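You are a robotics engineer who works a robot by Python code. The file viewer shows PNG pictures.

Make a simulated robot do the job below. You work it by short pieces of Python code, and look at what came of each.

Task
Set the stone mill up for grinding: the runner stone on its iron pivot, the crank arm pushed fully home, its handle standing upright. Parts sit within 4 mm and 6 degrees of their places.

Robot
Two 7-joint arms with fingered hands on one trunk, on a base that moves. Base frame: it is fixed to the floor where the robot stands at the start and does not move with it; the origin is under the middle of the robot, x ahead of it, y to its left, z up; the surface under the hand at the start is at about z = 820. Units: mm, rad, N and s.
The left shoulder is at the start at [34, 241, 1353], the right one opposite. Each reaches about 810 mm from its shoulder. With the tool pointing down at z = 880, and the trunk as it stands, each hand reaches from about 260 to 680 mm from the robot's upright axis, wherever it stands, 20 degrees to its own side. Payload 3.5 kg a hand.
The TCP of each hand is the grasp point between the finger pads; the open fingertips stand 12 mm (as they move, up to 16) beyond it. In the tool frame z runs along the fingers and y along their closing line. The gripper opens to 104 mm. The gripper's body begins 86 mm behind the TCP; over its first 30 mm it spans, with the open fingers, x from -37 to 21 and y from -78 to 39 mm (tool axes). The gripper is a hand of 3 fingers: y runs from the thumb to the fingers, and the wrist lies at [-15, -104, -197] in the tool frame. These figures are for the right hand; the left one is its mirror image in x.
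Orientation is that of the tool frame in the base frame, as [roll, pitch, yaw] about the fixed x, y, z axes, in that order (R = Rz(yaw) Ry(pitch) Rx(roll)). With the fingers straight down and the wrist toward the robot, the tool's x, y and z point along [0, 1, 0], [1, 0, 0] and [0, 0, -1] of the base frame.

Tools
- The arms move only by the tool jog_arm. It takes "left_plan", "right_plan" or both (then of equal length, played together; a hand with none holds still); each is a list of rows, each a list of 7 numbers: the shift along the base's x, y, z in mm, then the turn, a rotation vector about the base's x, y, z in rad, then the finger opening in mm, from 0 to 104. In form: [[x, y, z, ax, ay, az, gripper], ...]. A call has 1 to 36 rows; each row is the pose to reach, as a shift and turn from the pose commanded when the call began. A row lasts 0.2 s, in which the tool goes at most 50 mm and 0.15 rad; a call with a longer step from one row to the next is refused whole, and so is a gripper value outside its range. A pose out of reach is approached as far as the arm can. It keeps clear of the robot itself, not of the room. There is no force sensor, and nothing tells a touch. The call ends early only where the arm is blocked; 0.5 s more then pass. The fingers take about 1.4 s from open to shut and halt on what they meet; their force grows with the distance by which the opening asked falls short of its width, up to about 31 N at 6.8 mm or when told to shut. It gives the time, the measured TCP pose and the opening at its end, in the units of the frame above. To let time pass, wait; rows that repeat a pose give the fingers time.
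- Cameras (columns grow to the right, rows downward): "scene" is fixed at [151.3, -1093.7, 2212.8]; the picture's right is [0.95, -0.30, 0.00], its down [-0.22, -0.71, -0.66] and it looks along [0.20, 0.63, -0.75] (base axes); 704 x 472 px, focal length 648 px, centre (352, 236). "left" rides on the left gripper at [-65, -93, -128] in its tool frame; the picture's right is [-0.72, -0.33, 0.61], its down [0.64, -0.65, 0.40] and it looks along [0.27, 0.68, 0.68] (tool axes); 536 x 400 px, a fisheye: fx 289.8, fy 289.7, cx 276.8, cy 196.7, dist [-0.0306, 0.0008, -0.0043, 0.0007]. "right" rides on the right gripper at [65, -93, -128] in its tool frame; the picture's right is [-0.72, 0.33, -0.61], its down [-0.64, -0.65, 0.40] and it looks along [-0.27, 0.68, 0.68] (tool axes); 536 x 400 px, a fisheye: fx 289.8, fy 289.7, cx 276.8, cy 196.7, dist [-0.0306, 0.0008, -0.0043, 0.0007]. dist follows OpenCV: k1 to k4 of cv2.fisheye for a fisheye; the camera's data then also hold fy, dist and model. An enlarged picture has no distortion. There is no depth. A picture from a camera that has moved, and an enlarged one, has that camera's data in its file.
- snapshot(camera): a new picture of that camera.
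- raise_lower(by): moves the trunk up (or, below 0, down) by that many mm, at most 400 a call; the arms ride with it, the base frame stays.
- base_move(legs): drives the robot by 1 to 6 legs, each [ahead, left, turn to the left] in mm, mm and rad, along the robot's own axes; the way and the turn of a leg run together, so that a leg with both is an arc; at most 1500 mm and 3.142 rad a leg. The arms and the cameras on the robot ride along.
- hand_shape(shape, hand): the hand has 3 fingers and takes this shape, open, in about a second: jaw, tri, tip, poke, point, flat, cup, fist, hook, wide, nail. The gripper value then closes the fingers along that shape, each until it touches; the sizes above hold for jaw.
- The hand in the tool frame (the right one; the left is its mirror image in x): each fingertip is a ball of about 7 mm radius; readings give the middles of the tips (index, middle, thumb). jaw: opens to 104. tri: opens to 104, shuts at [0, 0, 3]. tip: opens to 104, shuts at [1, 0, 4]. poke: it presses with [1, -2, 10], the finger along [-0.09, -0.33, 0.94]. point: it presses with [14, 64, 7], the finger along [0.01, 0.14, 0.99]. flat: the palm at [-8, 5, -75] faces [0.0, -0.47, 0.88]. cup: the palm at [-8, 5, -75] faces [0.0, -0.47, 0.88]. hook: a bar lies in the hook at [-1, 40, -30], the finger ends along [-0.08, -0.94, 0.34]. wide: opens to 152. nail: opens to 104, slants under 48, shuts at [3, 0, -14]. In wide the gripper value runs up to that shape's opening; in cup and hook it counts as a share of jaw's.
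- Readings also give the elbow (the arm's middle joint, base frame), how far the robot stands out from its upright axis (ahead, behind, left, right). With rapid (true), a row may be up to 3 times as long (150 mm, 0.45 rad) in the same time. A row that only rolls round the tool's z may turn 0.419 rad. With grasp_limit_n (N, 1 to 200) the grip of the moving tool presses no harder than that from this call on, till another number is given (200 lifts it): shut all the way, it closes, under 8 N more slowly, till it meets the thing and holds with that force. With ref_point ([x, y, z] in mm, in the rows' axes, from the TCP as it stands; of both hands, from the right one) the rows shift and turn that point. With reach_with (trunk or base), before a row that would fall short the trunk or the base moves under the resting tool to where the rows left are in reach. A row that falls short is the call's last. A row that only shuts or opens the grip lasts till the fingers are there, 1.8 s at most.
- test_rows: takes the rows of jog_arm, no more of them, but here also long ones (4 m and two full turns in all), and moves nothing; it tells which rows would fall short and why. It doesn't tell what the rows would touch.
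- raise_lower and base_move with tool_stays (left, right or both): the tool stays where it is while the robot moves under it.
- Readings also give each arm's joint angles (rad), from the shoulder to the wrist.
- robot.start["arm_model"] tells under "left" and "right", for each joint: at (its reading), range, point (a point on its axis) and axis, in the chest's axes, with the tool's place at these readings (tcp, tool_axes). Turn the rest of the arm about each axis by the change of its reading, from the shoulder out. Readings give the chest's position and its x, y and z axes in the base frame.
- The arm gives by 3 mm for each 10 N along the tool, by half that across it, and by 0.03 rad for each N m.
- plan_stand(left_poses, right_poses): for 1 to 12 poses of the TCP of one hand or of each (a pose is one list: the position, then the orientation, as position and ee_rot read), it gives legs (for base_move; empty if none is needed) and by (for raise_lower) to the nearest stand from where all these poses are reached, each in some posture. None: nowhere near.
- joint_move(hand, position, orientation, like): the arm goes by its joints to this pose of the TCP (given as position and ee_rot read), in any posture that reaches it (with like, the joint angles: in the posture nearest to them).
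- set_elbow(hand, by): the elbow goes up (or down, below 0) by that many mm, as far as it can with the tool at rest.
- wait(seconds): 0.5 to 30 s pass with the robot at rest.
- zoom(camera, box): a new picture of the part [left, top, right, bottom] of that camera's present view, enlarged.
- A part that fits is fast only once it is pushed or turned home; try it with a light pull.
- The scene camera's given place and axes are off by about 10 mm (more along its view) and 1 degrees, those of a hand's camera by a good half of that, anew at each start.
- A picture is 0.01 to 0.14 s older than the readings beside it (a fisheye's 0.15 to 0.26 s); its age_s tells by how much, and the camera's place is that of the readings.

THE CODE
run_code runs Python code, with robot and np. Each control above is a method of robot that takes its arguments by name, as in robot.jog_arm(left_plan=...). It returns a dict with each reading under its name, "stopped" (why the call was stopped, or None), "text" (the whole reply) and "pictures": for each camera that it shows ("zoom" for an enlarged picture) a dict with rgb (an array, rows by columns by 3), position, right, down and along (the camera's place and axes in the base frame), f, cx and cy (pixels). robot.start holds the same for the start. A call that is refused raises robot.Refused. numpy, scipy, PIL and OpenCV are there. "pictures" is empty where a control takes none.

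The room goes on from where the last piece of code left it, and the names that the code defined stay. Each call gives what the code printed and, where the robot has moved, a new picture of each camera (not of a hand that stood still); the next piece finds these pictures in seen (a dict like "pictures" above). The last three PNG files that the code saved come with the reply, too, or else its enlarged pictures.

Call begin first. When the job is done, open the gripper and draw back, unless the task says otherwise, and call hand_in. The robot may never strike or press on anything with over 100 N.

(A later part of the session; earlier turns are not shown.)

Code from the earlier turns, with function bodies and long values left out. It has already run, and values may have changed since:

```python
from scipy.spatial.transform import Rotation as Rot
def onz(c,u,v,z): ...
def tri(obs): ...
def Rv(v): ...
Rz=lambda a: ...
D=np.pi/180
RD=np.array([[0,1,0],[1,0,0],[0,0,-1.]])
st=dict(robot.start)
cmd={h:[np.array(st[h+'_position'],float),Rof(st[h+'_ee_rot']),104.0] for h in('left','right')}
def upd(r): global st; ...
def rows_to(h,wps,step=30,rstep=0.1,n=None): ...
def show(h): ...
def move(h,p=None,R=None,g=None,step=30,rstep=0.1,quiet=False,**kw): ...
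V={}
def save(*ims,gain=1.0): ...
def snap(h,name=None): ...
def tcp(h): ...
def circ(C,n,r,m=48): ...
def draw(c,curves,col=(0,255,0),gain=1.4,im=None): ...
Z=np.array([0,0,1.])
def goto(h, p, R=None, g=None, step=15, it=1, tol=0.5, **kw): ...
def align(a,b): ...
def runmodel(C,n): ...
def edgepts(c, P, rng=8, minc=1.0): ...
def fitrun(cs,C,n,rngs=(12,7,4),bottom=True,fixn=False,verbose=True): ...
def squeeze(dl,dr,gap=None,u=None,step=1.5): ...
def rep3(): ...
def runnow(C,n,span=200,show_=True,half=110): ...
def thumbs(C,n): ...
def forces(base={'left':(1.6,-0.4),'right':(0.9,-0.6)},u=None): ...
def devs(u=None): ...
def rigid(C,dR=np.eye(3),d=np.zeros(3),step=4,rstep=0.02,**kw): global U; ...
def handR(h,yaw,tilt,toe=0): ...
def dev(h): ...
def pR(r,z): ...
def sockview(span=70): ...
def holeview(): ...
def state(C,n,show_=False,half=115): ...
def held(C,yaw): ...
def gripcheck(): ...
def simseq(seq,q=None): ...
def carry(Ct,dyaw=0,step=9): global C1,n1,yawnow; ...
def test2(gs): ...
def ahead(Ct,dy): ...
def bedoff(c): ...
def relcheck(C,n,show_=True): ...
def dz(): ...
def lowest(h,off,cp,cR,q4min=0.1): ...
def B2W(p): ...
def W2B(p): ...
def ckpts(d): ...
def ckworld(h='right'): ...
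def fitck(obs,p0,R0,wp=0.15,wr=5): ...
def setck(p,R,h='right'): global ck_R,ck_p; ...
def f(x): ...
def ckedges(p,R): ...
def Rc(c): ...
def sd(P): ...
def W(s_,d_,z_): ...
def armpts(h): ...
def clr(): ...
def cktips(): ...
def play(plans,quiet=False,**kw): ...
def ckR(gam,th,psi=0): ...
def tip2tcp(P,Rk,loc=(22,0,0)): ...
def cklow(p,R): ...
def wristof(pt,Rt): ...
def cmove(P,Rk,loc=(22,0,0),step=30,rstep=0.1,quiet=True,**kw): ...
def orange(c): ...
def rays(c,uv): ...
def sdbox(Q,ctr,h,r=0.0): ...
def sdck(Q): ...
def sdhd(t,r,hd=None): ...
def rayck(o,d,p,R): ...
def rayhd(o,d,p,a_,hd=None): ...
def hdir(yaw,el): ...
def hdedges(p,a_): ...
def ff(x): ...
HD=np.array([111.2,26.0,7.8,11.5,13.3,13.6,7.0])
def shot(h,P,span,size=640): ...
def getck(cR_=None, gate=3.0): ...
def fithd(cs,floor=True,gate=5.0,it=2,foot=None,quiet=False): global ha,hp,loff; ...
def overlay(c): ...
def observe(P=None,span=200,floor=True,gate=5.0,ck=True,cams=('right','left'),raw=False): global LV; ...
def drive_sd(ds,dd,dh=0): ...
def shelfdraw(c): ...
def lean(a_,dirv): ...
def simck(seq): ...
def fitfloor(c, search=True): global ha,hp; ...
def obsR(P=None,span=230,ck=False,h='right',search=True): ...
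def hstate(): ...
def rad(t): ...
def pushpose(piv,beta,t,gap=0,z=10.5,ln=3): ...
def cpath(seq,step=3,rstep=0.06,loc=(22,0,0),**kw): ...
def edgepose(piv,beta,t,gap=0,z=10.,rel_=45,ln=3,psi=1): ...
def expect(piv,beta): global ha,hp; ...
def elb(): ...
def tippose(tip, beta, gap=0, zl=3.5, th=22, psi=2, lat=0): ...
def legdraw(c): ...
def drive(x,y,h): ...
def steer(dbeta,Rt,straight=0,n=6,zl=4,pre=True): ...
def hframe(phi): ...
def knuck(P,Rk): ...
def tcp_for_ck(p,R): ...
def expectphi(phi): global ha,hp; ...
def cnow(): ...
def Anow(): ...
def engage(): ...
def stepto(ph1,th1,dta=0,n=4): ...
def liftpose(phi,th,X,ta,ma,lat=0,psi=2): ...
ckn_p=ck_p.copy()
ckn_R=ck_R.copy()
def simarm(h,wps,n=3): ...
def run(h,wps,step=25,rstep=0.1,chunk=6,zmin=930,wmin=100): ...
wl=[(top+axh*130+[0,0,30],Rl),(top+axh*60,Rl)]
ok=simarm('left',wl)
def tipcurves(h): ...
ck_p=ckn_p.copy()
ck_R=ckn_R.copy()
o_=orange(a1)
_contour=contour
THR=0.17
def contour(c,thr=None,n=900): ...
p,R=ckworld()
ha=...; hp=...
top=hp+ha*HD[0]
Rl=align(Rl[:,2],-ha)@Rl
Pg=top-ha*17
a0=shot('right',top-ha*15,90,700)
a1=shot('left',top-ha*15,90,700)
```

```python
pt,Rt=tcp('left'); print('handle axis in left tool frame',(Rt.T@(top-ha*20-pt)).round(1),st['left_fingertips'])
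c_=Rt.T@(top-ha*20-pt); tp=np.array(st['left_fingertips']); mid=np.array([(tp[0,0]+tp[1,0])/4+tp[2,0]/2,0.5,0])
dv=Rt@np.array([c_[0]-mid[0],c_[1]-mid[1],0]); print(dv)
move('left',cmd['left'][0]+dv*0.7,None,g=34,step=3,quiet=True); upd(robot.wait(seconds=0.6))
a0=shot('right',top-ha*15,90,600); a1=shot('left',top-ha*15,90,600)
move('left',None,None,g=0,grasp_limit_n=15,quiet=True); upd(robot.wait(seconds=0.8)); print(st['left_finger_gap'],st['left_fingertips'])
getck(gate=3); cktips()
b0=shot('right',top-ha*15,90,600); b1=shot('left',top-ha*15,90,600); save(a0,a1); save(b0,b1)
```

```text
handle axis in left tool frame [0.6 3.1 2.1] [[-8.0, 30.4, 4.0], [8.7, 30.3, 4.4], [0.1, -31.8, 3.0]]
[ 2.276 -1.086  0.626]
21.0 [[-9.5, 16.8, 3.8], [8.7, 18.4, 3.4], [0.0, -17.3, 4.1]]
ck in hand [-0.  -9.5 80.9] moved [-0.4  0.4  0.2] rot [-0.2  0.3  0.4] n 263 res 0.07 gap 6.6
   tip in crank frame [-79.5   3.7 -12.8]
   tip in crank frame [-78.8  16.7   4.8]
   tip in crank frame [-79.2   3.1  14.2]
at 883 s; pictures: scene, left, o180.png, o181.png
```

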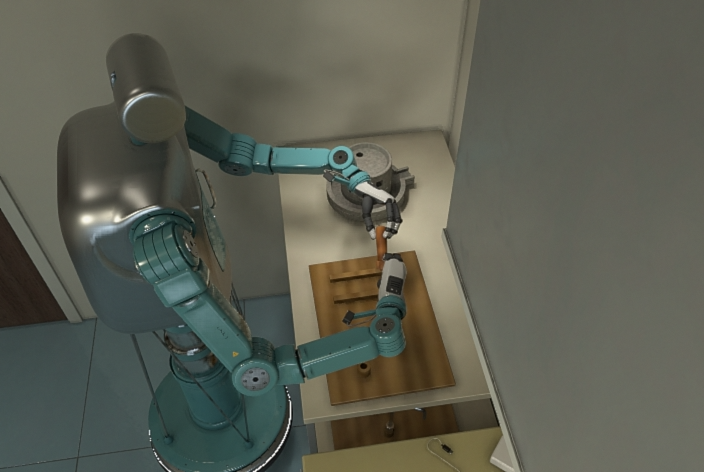

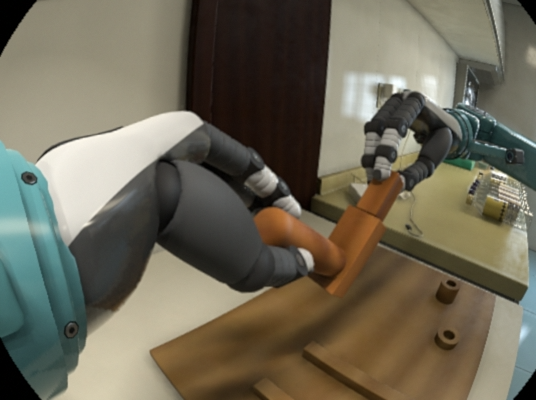

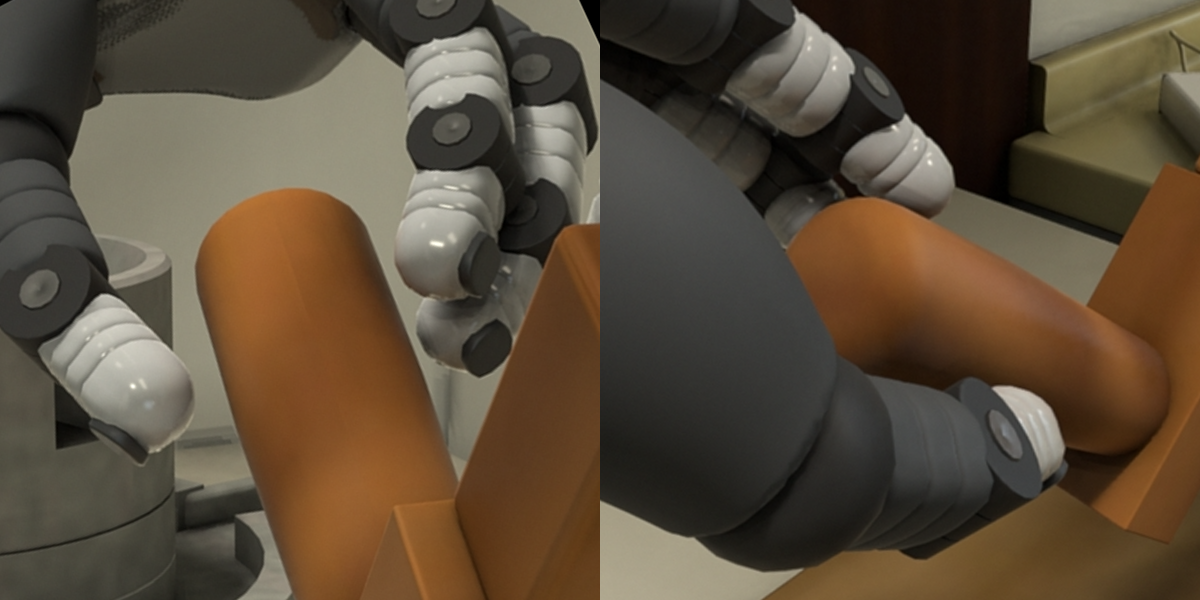

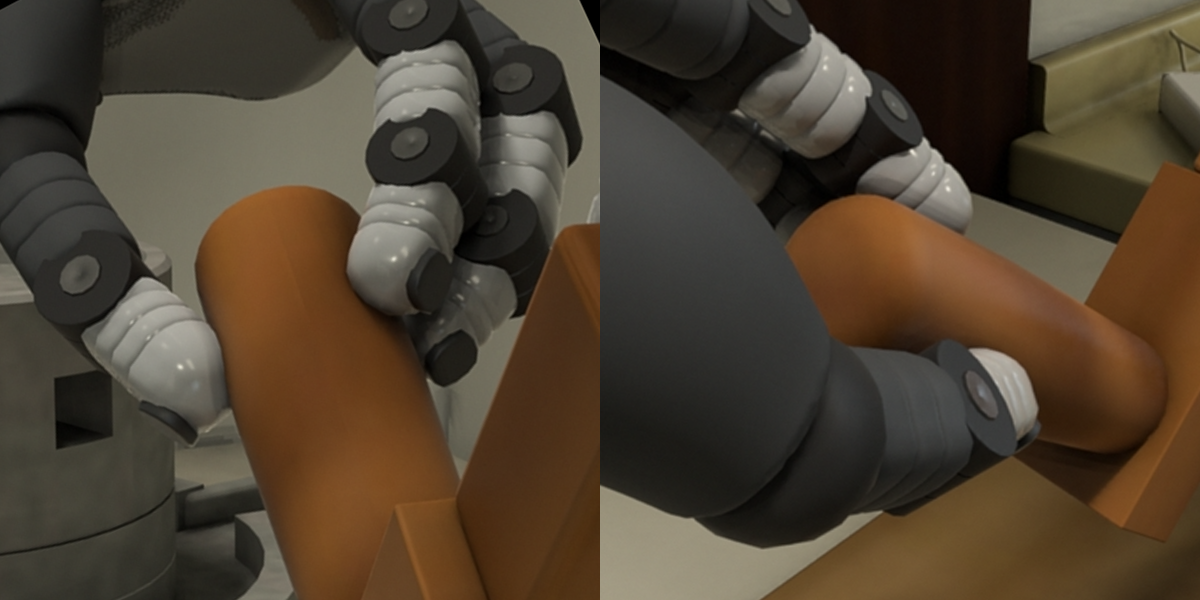

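```python
p,R=ckworld(); axo=-R[:,2]; ref=ck_p.copy()
pt,Rt=tcp('left'); hl_p=Rt.T@(hp-pt); hl_a=Rt.T@ha; print(hl_p.round(1),hl_a.round(3))
def hdworld():
    pt,Rt=tcp('left'); return pt+Rt@hl_p,Rt@hl_a
tot=0
for stp in (3,5,7,7,8):
    move('left',cmd['left'][0]+axo*stp,step=2.5,quiet=True); upd(robot.wait(seconds=0.6)); tot+=stp
    hp,ha=hdworld(); getck(gate=4); print(tot,(ck_p-ref).round(1),st['left_finger_gap'])
    if np.linalg.norm(ck_p-ref)>2.8: break
p,R=ckworld(); a0=shot('right',p,130,600); a1=shot('left',p+axo*30,130,600); save(draw(a0,hdedges(hp,ha)+ckedges(p,R)),draw(a1,hdedges(hp,ha)+ckedges(p,R)))
```

```text
[ 0.2 -0.1 92.9] [-0.003  0.001 -1.   ]
ck in hand [ 0.8 -8.1 81.2] moved [0.9 1.4 0.3] rot [ 0.3  1.1 -0.2] n 291 res 0.06 gap 6.6
3 [0.9 1.4 0.3] 21.0
ck in hand [ 1.5 -6.4 81.4] moved [0.7 1.7 0.2] rot [ 0.1  1.3 -0. ] n 289 res 0.07 gap 6.4
8 [1.6 3.1 0.5] 20.5
at 886 s; pictures: scene, left, o182.png
```

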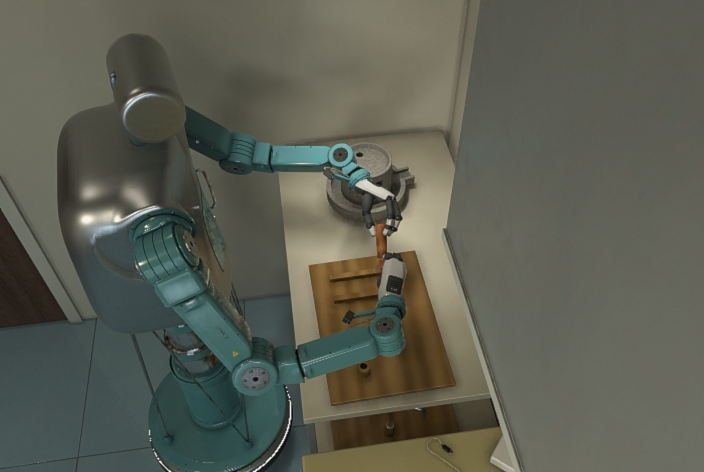

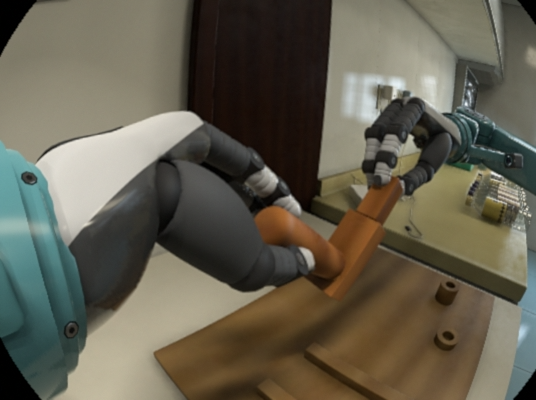

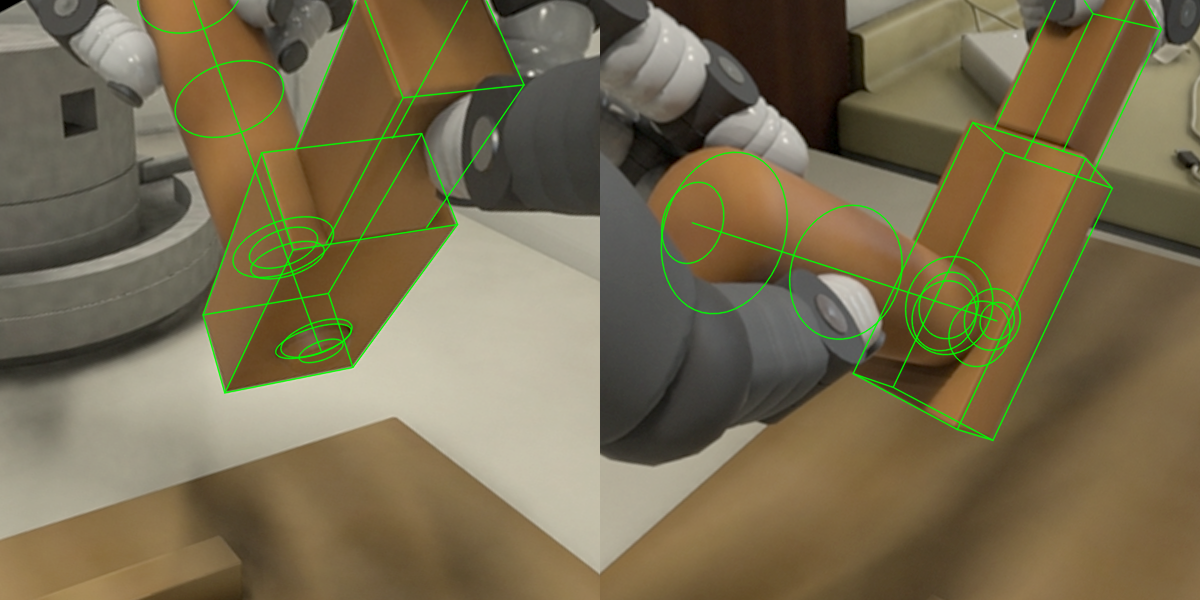

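```python
def lineup(frac=1.0,pull=0):
    p,R=ckworld(); hp_,ha_=hdworld(); Q=Rv(Rot.from_matrix(align(ha_,-R[:,2])).as_rotvec()*frac)
    print('misalignment',(R.T@ha_).round(3),'tip in crank frame',(R.T@(hp_-p)).round(1))
    piv_=hp_+ha_*10
    move('left',piv_+Q@(cmd['left'][0]-piv_)-R[:,2]*pull,Q@cmd['left'][1],step=2.5,rstep=0.02,quiet=True); upd(robot.wait(seconds=0.6))
lineup(0.8); hp,ha=hdworld(); getck(gate=4); print((ck_p-ref).round(1))
for stp in (5,6,7,8,8):
    p,R=ckworld(); move('left',cmd['left'][0]-R[:,2]*stp,step=2.5,quiet=True); upd(robot.wait(seconds=0.6)); tot+=stp
    hp,ha=hdworld(); getck(gate=4); print(tot,(ck_p-ref).round(1),st['left_finger_gap'])
    if np.linalg.norm(ck_p-ref)>4.5: break
p,R=ckworld(); a0=shot('right',p,130,600); a1=shot('left',p+axo*30,130,600); save(draw(a0,hdedges(hp,ha)+ckedges(p,R)),draw(a1,hdedges(hp,ha)+ckedges(p,R)))
```

```text
misalignment [ 0.09  -0.002 -0.997] tip in crank frame [-4.9 -0.9 14.1]
ck in hand [ 0.9 -7.9 81.2] moved [-0.6 -1.5 -0.3] rot [-0.2 -1.1  0. ] n 298 res 0.08 gap 6.5
[1.  1.6 0.3]
ck in hand [ 0.8 -7.6 81.1] moved [-0.2  0.3 -0. ] rot [0.2 0.2 0.2] n 299 res 0.1 gap 6.5
13 [0.8 1.9 0.2] 21.2
ck in hand [ 0.3 -7.7 81. ] moved [-0.5 -0.  -0.1] rot [ 0.1 -0.1  0.3] n 307 res 0.09 gap 6.5
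19 [0.3 1.8 0.1] 20.9
ck in hand [ 0.8 -7.9 81. ] moved [ 0.5 -0.3  0. ] rot [-0.1 -0.1 -0.4] n 309 res 0.08 gap 6.5
26 [0.9 1.5 0.1] 20.9
ck in hand [ 1.1 -7.9 81. ] moved [ 0.2  0.  -0. ] rot [-0.1  0.1 -0.2] n 311 res 0.08 gap 6.5
34 [1.1 1.5 0.1] 20.9
ck in hand [ 1.2 -7.9 80.9] moved [ 0.1  0.  -0.1] rot [-0.1  0.   0. ] n 251 res 0.16 gap 6.5
42 [1.2 1.6 0. ] 21.0
at 895 s; pictures: scene, left, o183.png
```

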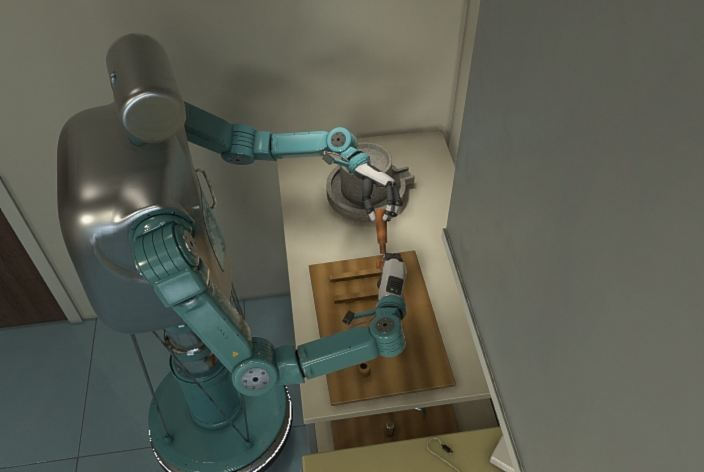

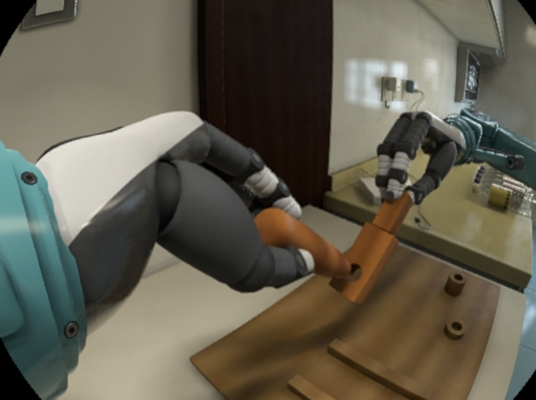

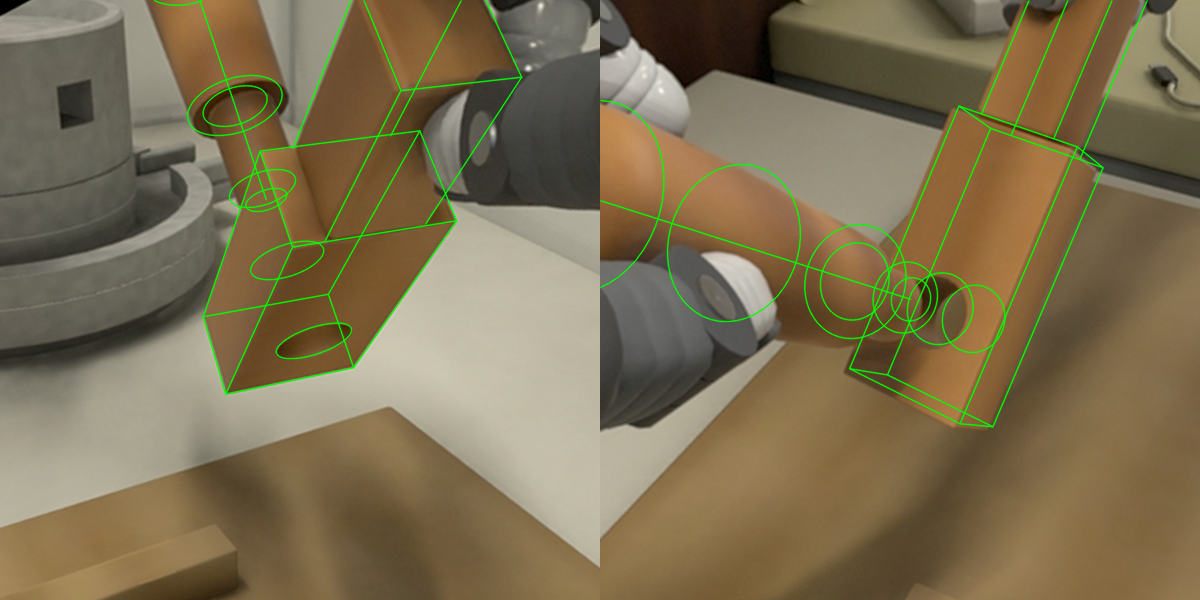

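```python
p,R=ckworld()
wl=[(cmd['left'][0]-R[:,2]*40+[0,0,20],cmd['left'][1]),(np.array([470,60,1110.]),Rz(-55*D)@RD)]
if simarm('left',wl): run('left',wl,step=20,rstep=0.09)
gripcheck(); print(st['left_finger_gap'])
ckn_p=ck_p.copy(); ckn_R=ck_R.copy()
Rst=ckR(75,0,0); Pst=np.array([525,-232,832+22.])
wr=[tip2tcp(Pst+[0,0,50],Rst,loc=(0,0,0))]
if simarm('right',wr): run('right',wr,step=15,rstep=0.07)
upd(robot.wait(seconds=0.7)); gripcheck()
THR=0.31; getck(gate=2); ckn_p=ck_p.copy(); ckn_R=ck_R.copy()
goto('right',*tip2tcp(Pst+[0,0,6],Rst,loc=(0,0,0)),step=12)
p,R=ckworld(); a0=shot('right',p-R[:,0]*25,130,600); a1=shot('left',p-R[:,0]*25,160,600); save(draw(a0,ckedges(p,R)),draw(a1,ckedges(p,R)))
```

```text
left tcp [ 538.  -46. 1082.] e 0 elb [ 252.  266. 1100.] wr [ 502.  159. 1164.] cam [ 452.   66. 1179.] wall 270 q [ 0.78  0.26 -0.52  1.37  1.45 -0.99 -0.08]
   left tcp [ 470.   60. 1110.] e 0 elb [ 270.  345. 1171.] wr [ 422.  154. 1307.] cam [ 363.   99. 1238.] wall 189 q [ 1.02  0.56 -0.75  1.89  1.14 -1.48  0.04]
   elbows [266.6, 347.6, 1172.3] [146.3, -401.5, 1049.8] wall 187 q [1.018, 0.569, -0.757, 1.902, 1.14, -1.464, 0.04] [0.358, 0.419, -0.014, 1.435, 1.81, -1.197, -1.08]
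20.8
   right tcp [ 530. -240.  985.] e 0 elb [ 216. -419. 1105.] wr [ 484. -367. 1163.] cam [ 424. -301. 1104.] wall 952 q [ 0.68  0.52 -0.38  1.43  1.23 -1.3  -0.67]
   elbows [266.6, 347.6, 1172.3] [212.8, -426.2, 1108.6] wall 187 q [1.018, 0.567, -0.757, 1.901, 1.141, -1.464, 0.04] [0.691, 0.552, -0.424, 1.44, 1.26, -1.272, -0.654]
ck in hand [ 1.3 -8.  80.9] moved [ 0.2 -0.1 -0. ] rot [ 0.6 -0.2 -0.1] n 285 res 0.06 gap 6.5
right at [ 529.706 -239.73   940.012] err [-0.718  0.289 -0.787] rot [ 0.178  0.011 -0.116] read [530.1, -241.5, 940.9] gap 6.5
at 906 s; pictures: scene, right, left, o184.png
```

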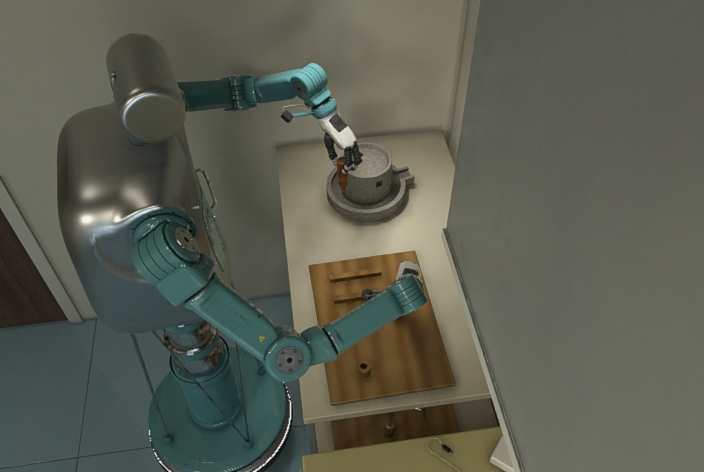

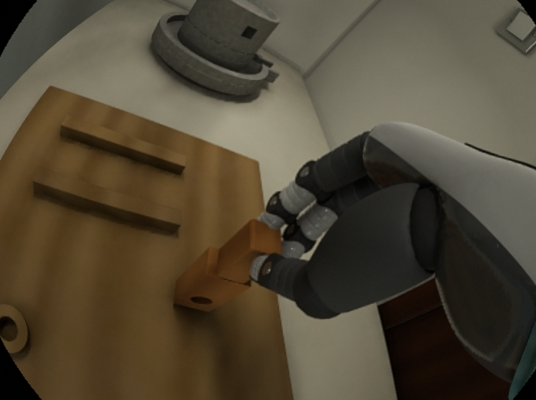

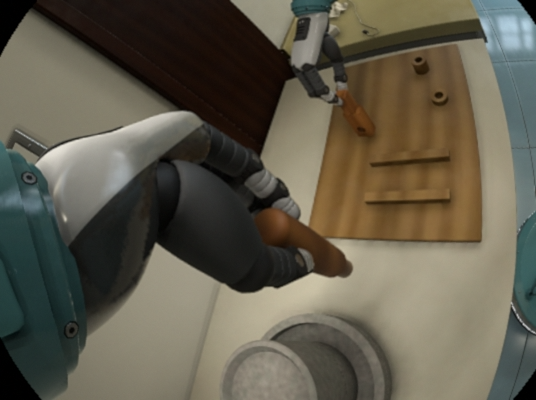

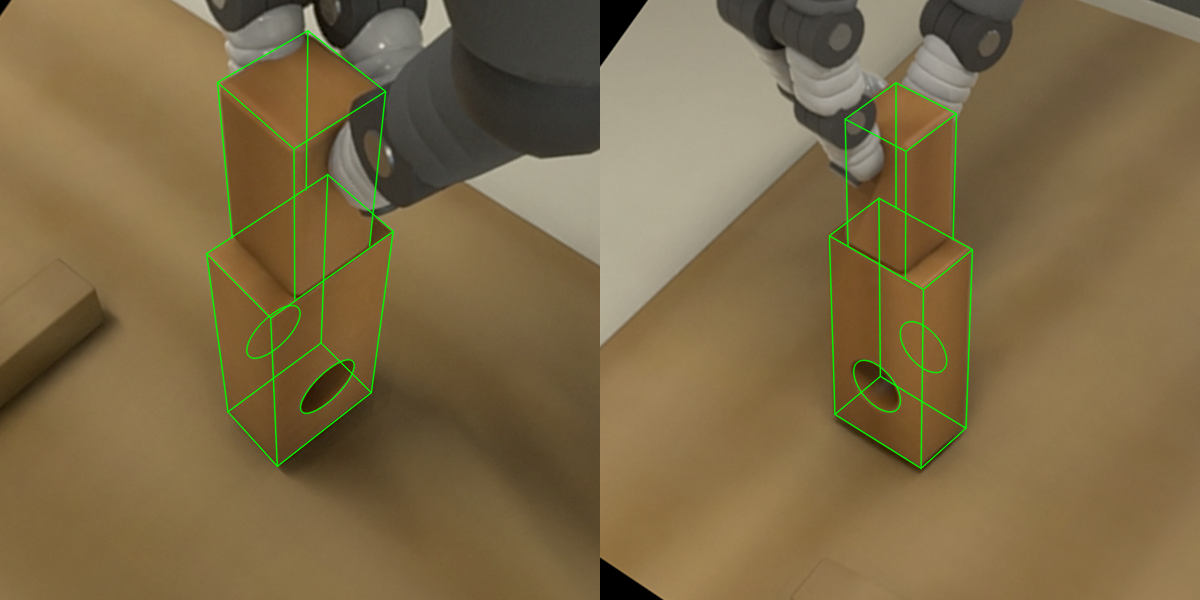

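```python
import inspect
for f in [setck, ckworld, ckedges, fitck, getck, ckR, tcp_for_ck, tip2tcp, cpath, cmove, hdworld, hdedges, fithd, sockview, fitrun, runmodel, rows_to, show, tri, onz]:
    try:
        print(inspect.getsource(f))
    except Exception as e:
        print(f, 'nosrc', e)
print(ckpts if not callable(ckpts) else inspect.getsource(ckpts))
s=snap('scene'); r_=snap('right'); l_=snap('left')
save(s); save(r_,l_,gain=1.3)
print(cmd, ckworld())
```

```text
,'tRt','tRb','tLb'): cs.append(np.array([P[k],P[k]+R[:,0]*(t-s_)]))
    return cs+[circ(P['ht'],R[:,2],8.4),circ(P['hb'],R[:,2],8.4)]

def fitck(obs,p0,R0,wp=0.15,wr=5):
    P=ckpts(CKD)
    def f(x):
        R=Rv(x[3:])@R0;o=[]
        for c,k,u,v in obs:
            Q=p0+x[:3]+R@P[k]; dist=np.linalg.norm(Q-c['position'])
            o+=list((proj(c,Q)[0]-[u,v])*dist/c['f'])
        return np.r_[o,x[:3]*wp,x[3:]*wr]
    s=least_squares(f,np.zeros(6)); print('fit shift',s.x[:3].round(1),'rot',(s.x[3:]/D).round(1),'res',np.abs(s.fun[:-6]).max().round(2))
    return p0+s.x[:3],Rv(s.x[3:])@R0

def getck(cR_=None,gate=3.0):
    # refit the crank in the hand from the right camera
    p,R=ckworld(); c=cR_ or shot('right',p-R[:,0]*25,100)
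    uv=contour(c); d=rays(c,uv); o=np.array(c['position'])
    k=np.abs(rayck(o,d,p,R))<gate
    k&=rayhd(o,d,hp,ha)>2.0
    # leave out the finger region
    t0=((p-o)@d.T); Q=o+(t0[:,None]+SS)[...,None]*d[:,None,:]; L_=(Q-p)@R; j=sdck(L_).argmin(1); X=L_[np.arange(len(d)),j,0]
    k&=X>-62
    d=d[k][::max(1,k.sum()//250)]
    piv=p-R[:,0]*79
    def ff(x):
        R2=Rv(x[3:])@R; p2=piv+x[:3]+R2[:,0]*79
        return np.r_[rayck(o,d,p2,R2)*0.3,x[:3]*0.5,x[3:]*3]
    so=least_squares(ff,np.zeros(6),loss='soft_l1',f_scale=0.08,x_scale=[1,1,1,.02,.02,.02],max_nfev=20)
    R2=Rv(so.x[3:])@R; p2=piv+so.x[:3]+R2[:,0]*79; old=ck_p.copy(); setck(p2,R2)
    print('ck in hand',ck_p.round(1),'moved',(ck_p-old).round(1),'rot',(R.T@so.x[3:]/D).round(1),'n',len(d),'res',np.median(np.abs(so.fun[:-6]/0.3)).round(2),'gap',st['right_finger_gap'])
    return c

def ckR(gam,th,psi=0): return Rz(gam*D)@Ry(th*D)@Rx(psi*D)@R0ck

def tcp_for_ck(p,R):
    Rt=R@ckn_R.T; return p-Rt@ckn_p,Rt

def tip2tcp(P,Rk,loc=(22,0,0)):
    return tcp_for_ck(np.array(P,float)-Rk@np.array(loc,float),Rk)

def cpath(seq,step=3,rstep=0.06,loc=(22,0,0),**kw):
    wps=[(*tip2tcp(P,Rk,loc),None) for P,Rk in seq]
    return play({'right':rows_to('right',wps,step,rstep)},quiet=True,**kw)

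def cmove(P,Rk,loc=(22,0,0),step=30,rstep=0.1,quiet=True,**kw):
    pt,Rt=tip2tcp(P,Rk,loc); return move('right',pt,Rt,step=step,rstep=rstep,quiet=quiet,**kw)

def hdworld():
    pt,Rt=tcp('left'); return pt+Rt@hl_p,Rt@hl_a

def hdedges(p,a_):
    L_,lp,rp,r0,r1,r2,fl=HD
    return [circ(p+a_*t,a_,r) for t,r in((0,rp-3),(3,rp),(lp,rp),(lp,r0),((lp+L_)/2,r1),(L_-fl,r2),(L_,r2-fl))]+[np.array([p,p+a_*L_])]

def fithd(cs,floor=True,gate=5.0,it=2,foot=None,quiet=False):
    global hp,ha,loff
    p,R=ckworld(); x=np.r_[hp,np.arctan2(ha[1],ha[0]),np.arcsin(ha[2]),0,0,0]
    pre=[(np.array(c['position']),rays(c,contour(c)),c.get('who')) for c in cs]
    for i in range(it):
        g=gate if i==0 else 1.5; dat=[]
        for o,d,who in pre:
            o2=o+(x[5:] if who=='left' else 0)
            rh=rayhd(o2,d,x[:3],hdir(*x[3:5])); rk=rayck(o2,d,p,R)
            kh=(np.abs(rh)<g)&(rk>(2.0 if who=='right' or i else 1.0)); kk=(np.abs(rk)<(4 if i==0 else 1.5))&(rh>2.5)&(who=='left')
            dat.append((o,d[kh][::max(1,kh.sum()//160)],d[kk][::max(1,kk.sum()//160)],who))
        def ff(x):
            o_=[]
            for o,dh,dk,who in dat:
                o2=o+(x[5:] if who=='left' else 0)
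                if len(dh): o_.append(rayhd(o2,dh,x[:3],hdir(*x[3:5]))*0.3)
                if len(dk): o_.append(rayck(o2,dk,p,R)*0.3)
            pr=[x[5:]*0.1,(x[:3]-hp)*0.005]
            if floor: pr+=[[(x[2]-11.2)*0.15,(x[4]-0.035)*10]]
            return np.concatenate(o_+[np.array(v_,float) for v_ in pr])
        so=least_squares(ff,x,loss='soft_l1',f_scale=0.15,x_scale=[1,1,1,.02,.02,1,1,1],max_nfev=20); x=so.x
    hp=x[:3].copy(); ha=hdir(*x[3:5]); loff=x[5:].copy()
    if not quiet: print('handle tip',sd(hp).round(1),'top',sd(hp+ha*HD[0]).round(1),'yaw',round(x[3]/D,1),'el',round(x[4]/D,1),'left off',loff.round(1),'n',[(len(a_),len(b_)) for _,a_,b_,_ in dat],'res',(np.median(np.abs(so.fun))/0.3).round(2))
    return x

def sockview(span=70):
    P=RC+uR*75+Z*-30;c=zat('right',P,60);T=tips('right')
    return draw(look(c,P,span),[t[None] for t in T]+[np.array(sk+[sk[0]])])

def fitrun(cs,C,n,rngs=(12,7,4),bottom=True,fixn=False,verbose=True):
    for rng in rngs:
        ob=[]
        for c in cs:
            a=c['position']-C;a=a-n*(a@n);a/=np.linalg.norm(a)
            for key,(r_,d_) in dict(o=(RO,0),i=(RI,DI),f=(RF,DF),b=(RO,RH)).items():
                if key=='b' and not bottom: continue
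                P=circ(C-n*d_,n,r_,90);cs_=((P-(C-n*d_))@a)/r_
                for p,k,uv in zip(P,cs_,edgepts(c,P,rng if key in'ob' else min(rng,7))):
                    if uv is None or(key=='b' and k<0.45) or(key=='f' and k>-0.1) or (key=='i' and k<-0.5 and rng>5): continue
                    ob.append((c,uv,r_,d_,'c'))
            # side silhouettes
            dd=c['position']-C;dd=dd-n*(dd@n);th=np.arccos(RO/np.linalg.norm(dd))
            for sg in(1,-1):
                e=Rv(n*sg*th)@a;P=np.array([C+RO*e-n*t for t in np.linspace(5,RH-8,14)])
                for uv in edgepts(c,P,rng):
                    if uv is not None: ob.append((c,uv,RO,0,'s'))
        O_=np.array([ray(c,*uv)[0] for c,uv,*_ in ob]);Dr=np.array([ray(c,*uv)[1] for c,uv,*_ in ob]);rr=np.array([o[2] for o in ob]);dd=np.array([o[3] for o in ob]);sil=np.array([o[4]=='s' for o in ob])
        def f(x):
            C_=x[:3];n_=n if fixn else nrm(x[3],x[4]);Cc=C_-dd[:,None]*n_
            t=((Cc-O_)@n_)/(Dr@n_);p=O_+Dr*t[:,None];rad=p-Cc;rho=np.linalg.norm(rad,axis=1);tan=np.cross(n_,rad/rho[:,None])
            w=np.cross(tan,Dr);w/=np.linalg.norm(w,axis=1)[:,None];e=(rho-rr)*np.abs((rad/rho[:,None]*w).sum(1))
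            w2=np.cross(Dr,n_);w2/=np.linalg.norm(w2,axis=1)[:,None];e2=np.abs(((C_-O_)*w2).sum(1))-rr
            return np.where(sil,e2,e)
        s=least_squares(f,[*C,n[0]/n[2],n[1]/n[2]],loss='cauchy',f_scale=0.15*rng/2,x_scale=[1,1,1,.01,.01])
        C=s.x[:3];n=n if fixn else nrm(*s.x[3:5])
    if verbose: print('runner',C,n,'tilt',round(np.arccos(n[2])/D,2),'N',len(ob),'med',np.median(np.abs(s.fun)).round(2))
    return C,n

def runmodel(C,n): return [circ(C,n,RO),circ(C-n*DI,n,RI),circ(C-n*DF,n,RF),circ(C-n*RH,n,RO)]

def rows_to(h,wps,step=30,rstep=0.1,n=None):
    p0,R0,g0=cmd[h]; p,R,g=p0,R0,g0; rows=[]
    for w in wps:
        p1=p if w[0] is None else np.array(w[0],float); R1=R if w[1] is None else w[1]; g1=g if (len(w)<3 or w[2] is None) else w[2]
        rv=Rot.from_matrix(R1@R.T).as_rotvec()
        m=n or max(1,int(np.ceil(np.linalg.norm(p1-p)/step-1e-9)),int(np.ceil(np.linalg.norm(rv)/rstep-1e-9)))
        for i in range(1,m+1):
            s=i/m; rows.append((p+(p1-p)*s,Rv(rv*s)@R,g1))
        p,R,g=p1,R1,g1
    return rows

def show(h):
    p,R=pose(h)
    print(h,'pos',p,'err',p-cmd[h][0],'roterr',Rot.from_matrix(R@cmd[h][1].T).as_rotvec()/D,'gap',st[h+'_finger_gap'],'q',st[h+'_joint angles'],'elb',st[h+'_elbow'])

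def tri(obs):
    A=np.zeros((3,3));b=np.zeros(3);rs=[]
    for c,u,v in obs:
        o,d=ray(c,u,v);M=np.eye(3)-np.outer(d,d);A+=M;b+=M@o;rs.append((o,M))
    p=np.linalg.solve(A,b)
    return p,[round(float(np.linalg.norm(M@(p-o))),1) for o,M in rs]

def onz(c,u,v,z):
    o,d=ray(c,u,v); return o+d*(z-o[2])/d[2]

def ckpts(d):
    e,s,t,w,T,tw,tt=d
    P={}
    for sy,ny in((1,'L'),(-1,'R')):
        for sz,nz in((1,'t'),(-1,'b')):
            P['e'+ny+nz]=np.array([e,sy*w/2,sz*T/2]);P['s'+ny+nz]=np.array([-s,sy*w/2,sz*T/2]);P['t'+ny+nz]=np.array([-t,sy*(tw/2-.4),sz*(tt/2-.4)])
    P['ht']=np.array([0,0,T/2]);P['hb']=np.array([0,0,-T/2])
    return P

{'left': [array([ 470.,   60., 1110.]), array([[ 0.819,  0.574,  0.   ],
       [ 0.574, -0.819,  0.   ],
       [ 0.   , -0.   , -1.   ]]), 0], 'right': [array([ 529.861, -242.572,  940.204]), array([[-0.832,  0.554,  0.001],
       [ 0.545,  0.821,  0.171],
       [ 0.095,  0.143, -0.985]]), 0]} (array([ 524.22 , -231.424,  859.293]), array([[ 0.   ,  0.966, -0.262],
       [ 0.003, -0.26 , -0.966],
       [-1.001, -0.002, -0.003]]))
at 906 s; pictures: o185.png, o186.png
```

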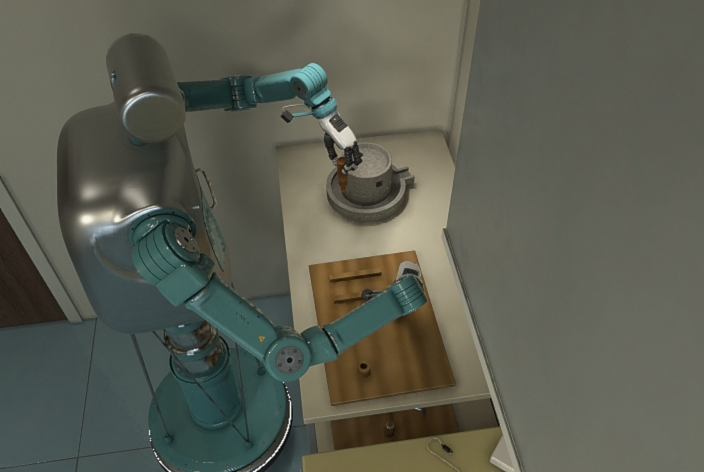

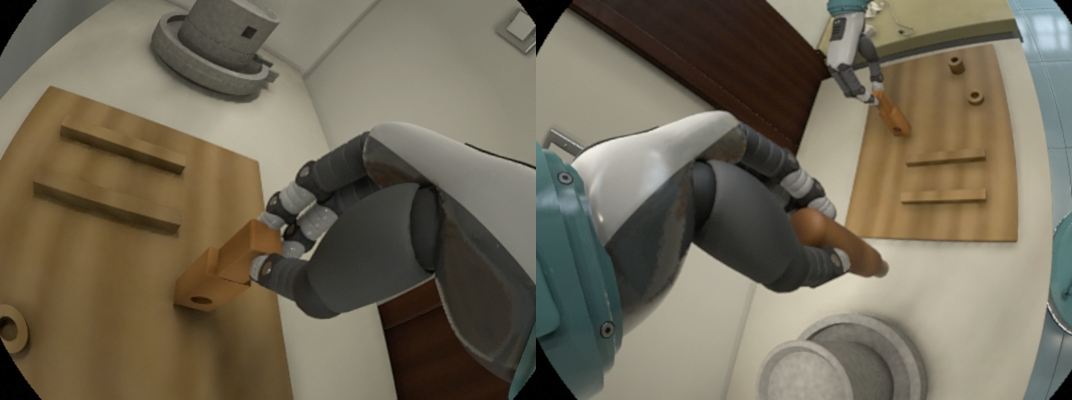

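```python
p0=cmd['right'][0].copy()
for dz in (3,5,6.5):
    r=move('right',p0-Z*dz,step=1.5,quiet=True); upd(robot.wait(seconds=0.7))
    print(dz,tcp('right')[0].round(1),ckworld()[0].round(1),st['right_finger_gap'])
p,R=ckworld()
c=shot('right',p-R[:,0]*25,150); c2=shot('left',p-R[:,0]*25,160)
save(draw(c,ckedges(p,R)),draw(c2,ckedges(p,R)))
```

```text
3 [ 530.2 -240.8  937.7] [ 524.7 -232.5  857. ] 6.2
5 [ 528.2 -242.1  935.5] [ 522.7 -233.8  854.8] 6.2
6.5 [ 528.3 -240.8  935.6] [ 522.9 -232.3  854.9] 6.2
at 910 s; pictures: scene, right, o187.png
```

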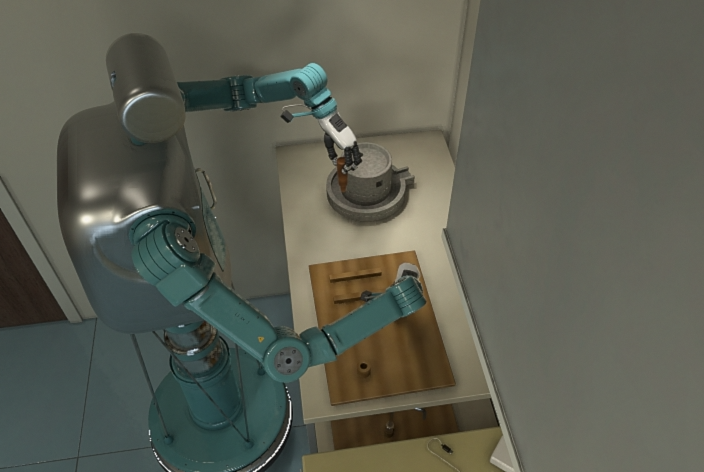

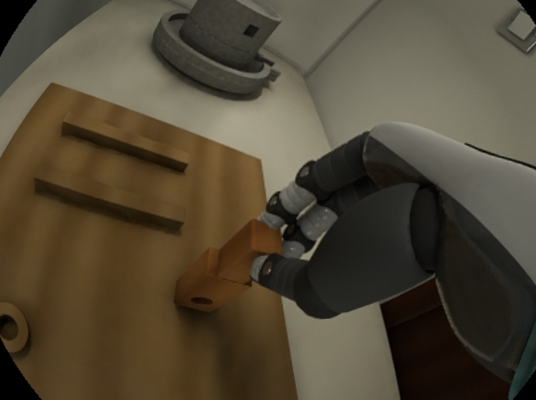

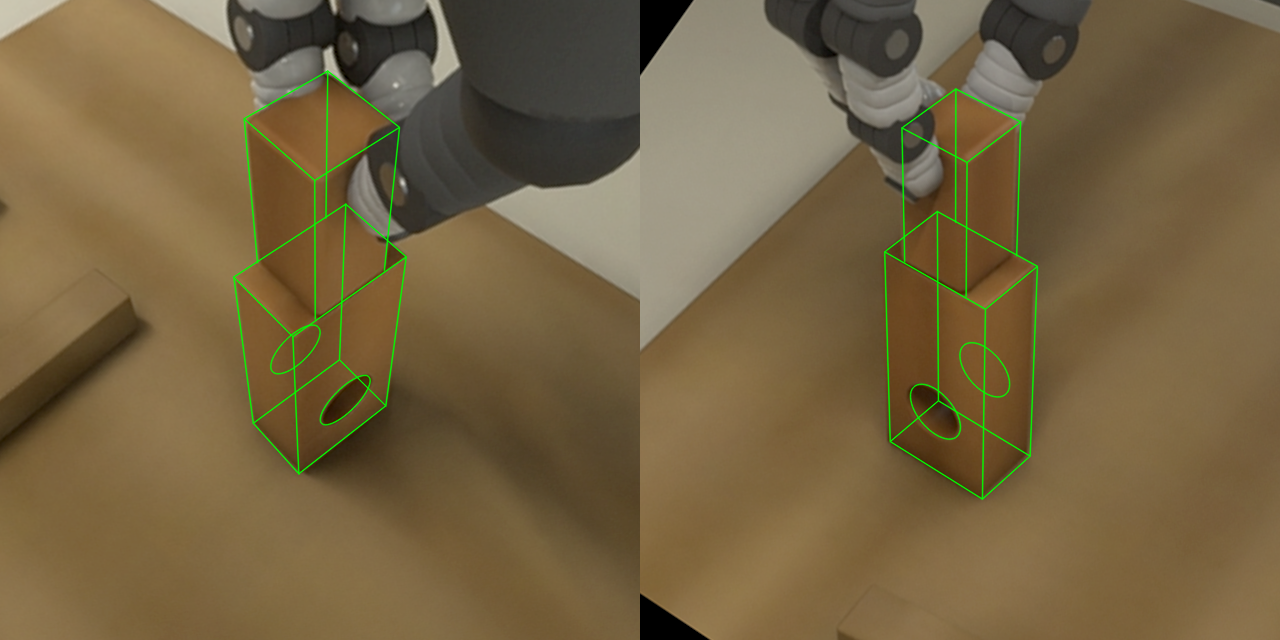

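```python
r=move('right',p0-Z*5.5,step=1.5,quiet=True); upd(robot.wait(seconds=0.5))
ckS_p,ckS_R=ckworld()
for g in (14,22,32,46):
    r=move('right',g=g,quiet=True); upd(robot.wait(seconds=0.4)); print(g,st['right_finger_gap'])
upd(robot.wait(seconds=0.6))
p,R=ckS_p,ckS_R
c=shot('right',p-R[:,0]*25,150); c2=shot('left',p-R[:,0]*25,160)
save(draw(c,ckedges(p,R)),draw(c2,ckedges(p,R)))
```

```text
Traceback (most recent call last):
  File "code206", line 4, in <module>
    r=move('right',g=g,quiet=True); upd(robot.wait(seconds=0.4)); print(g,st['right_finger_gap'])
                                        ~~~~~~~~~~^^^^^^^^^^^^^
Refused: 0.4 is not a number from 0.5 to 30
at 912 s; pictures: scene, right
```

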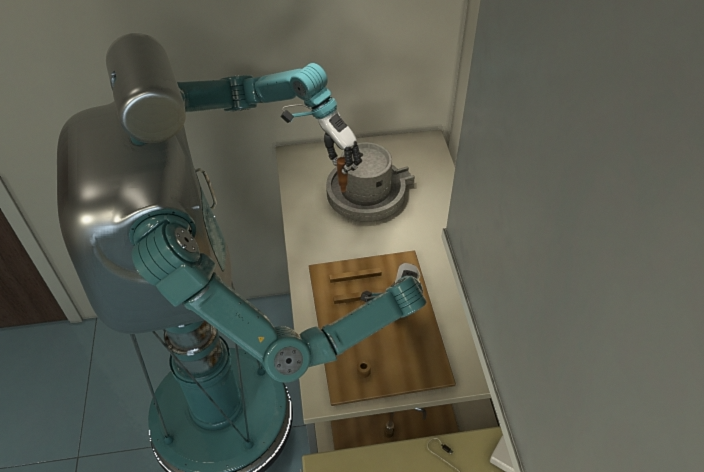

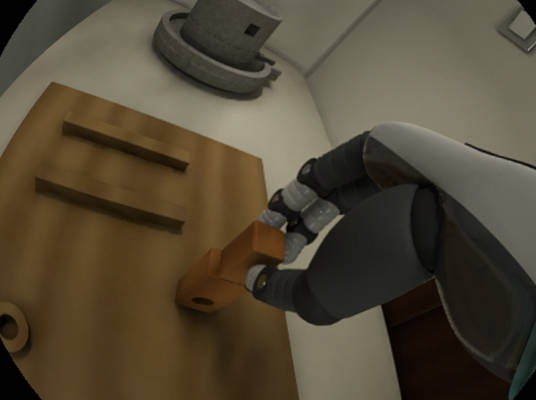

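```python
for g in (22,32,46):
    r=move('right',g=g,quiet=True); upd(robot.wait(seconds=0.5)); print(g,st['right_finger_gap'])
upd(robot.wait(seconds=0.6))
p,R=ckS_p,ckS_R
c=shot('right',p-R[:,0]*25,150); c2=shot('left',p-R[:,0]*25,160)
save(draw(c,ckedges(p,R)),draw(c2,ckedges(p,R)))
```

```text
22 20.1
32 29.8
46 43.9
at 917 s; pictures: scene, right, o188.png
```

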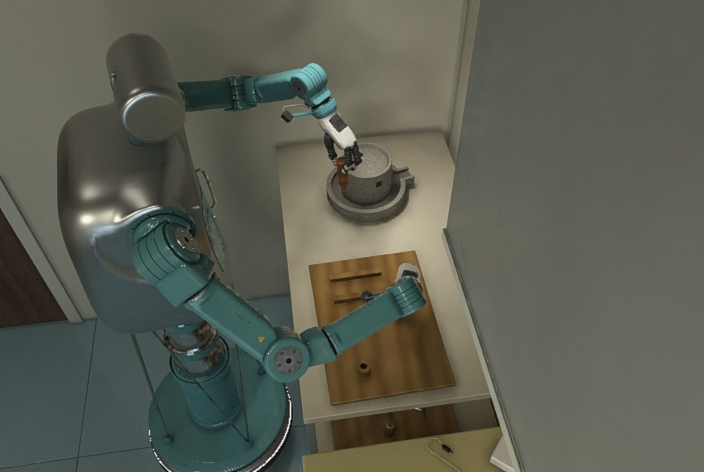

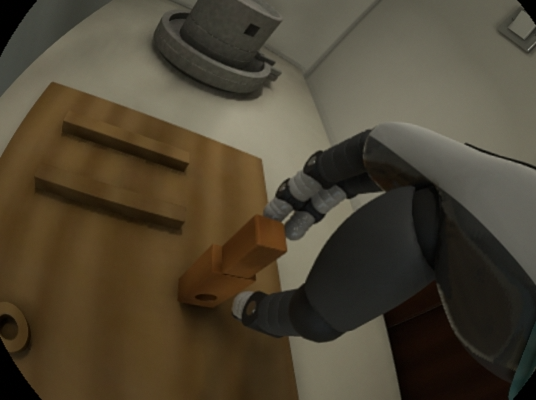

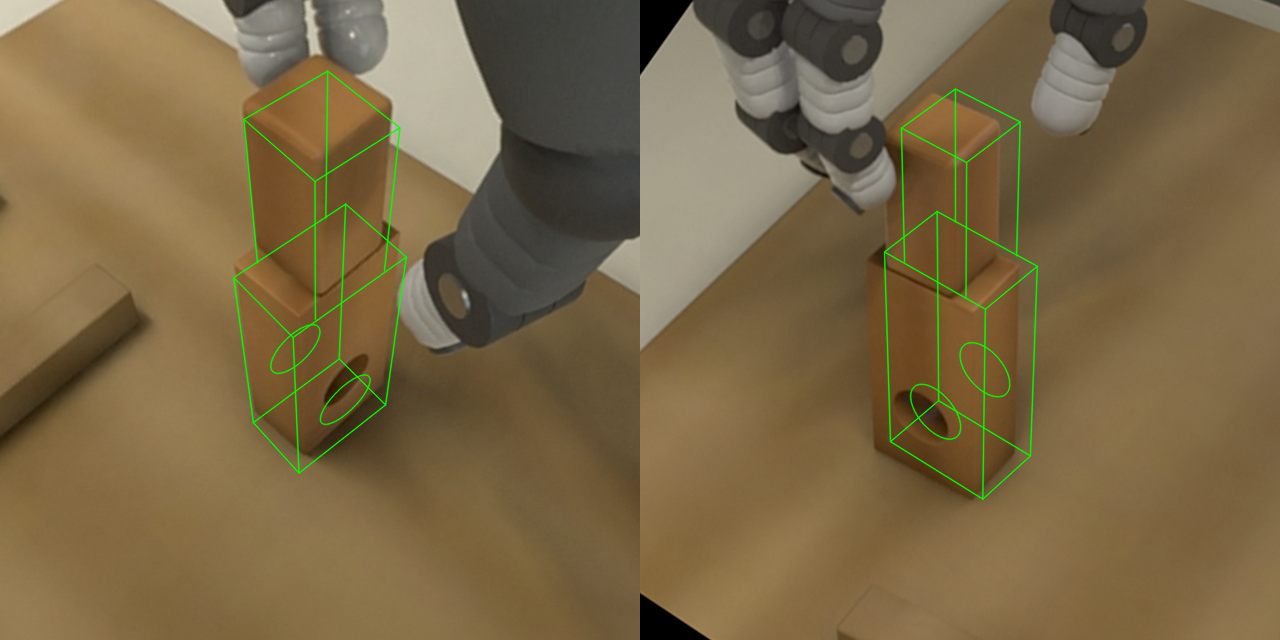

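```python
r=move('right',g=70,quiet=True); upd(robot.wait(seconds=0.6))
c=shot('right',p-R[:,0]*25,150); c2=shot('left',p-R[:,0]*25,160)
save(draw(c,ckedges(p,R)),draw(c2,ckedges(p,R)))
print(st['right_elbow'])
run('right',[(cmd['right'][0]+Z*60,None)],step=15); upd(robot.wait(seconds=0.7)); show('right')
c=shot('right',p-R[:,0]*25,150); c2=shot('left',p-R[:,0]*25,160)
V['a']=c;V['b']=c2
save(c,c2,gain=1.4)
```

```text
[205.0, -416.5, 1095.8]
right pos [ 527.6 -243.4  994.9] err [-2.261 -0.828  0.196] roterr [ 0.186  0.028 -0.222] gap 71.9 q [0.7, 0.562, -0.414, 1.449, 1.281, -1.292, -0.656] elb [216.5, -430.6, 1115.1]
at 920 s; pictures: scene, right, o189.png, o190.png
```

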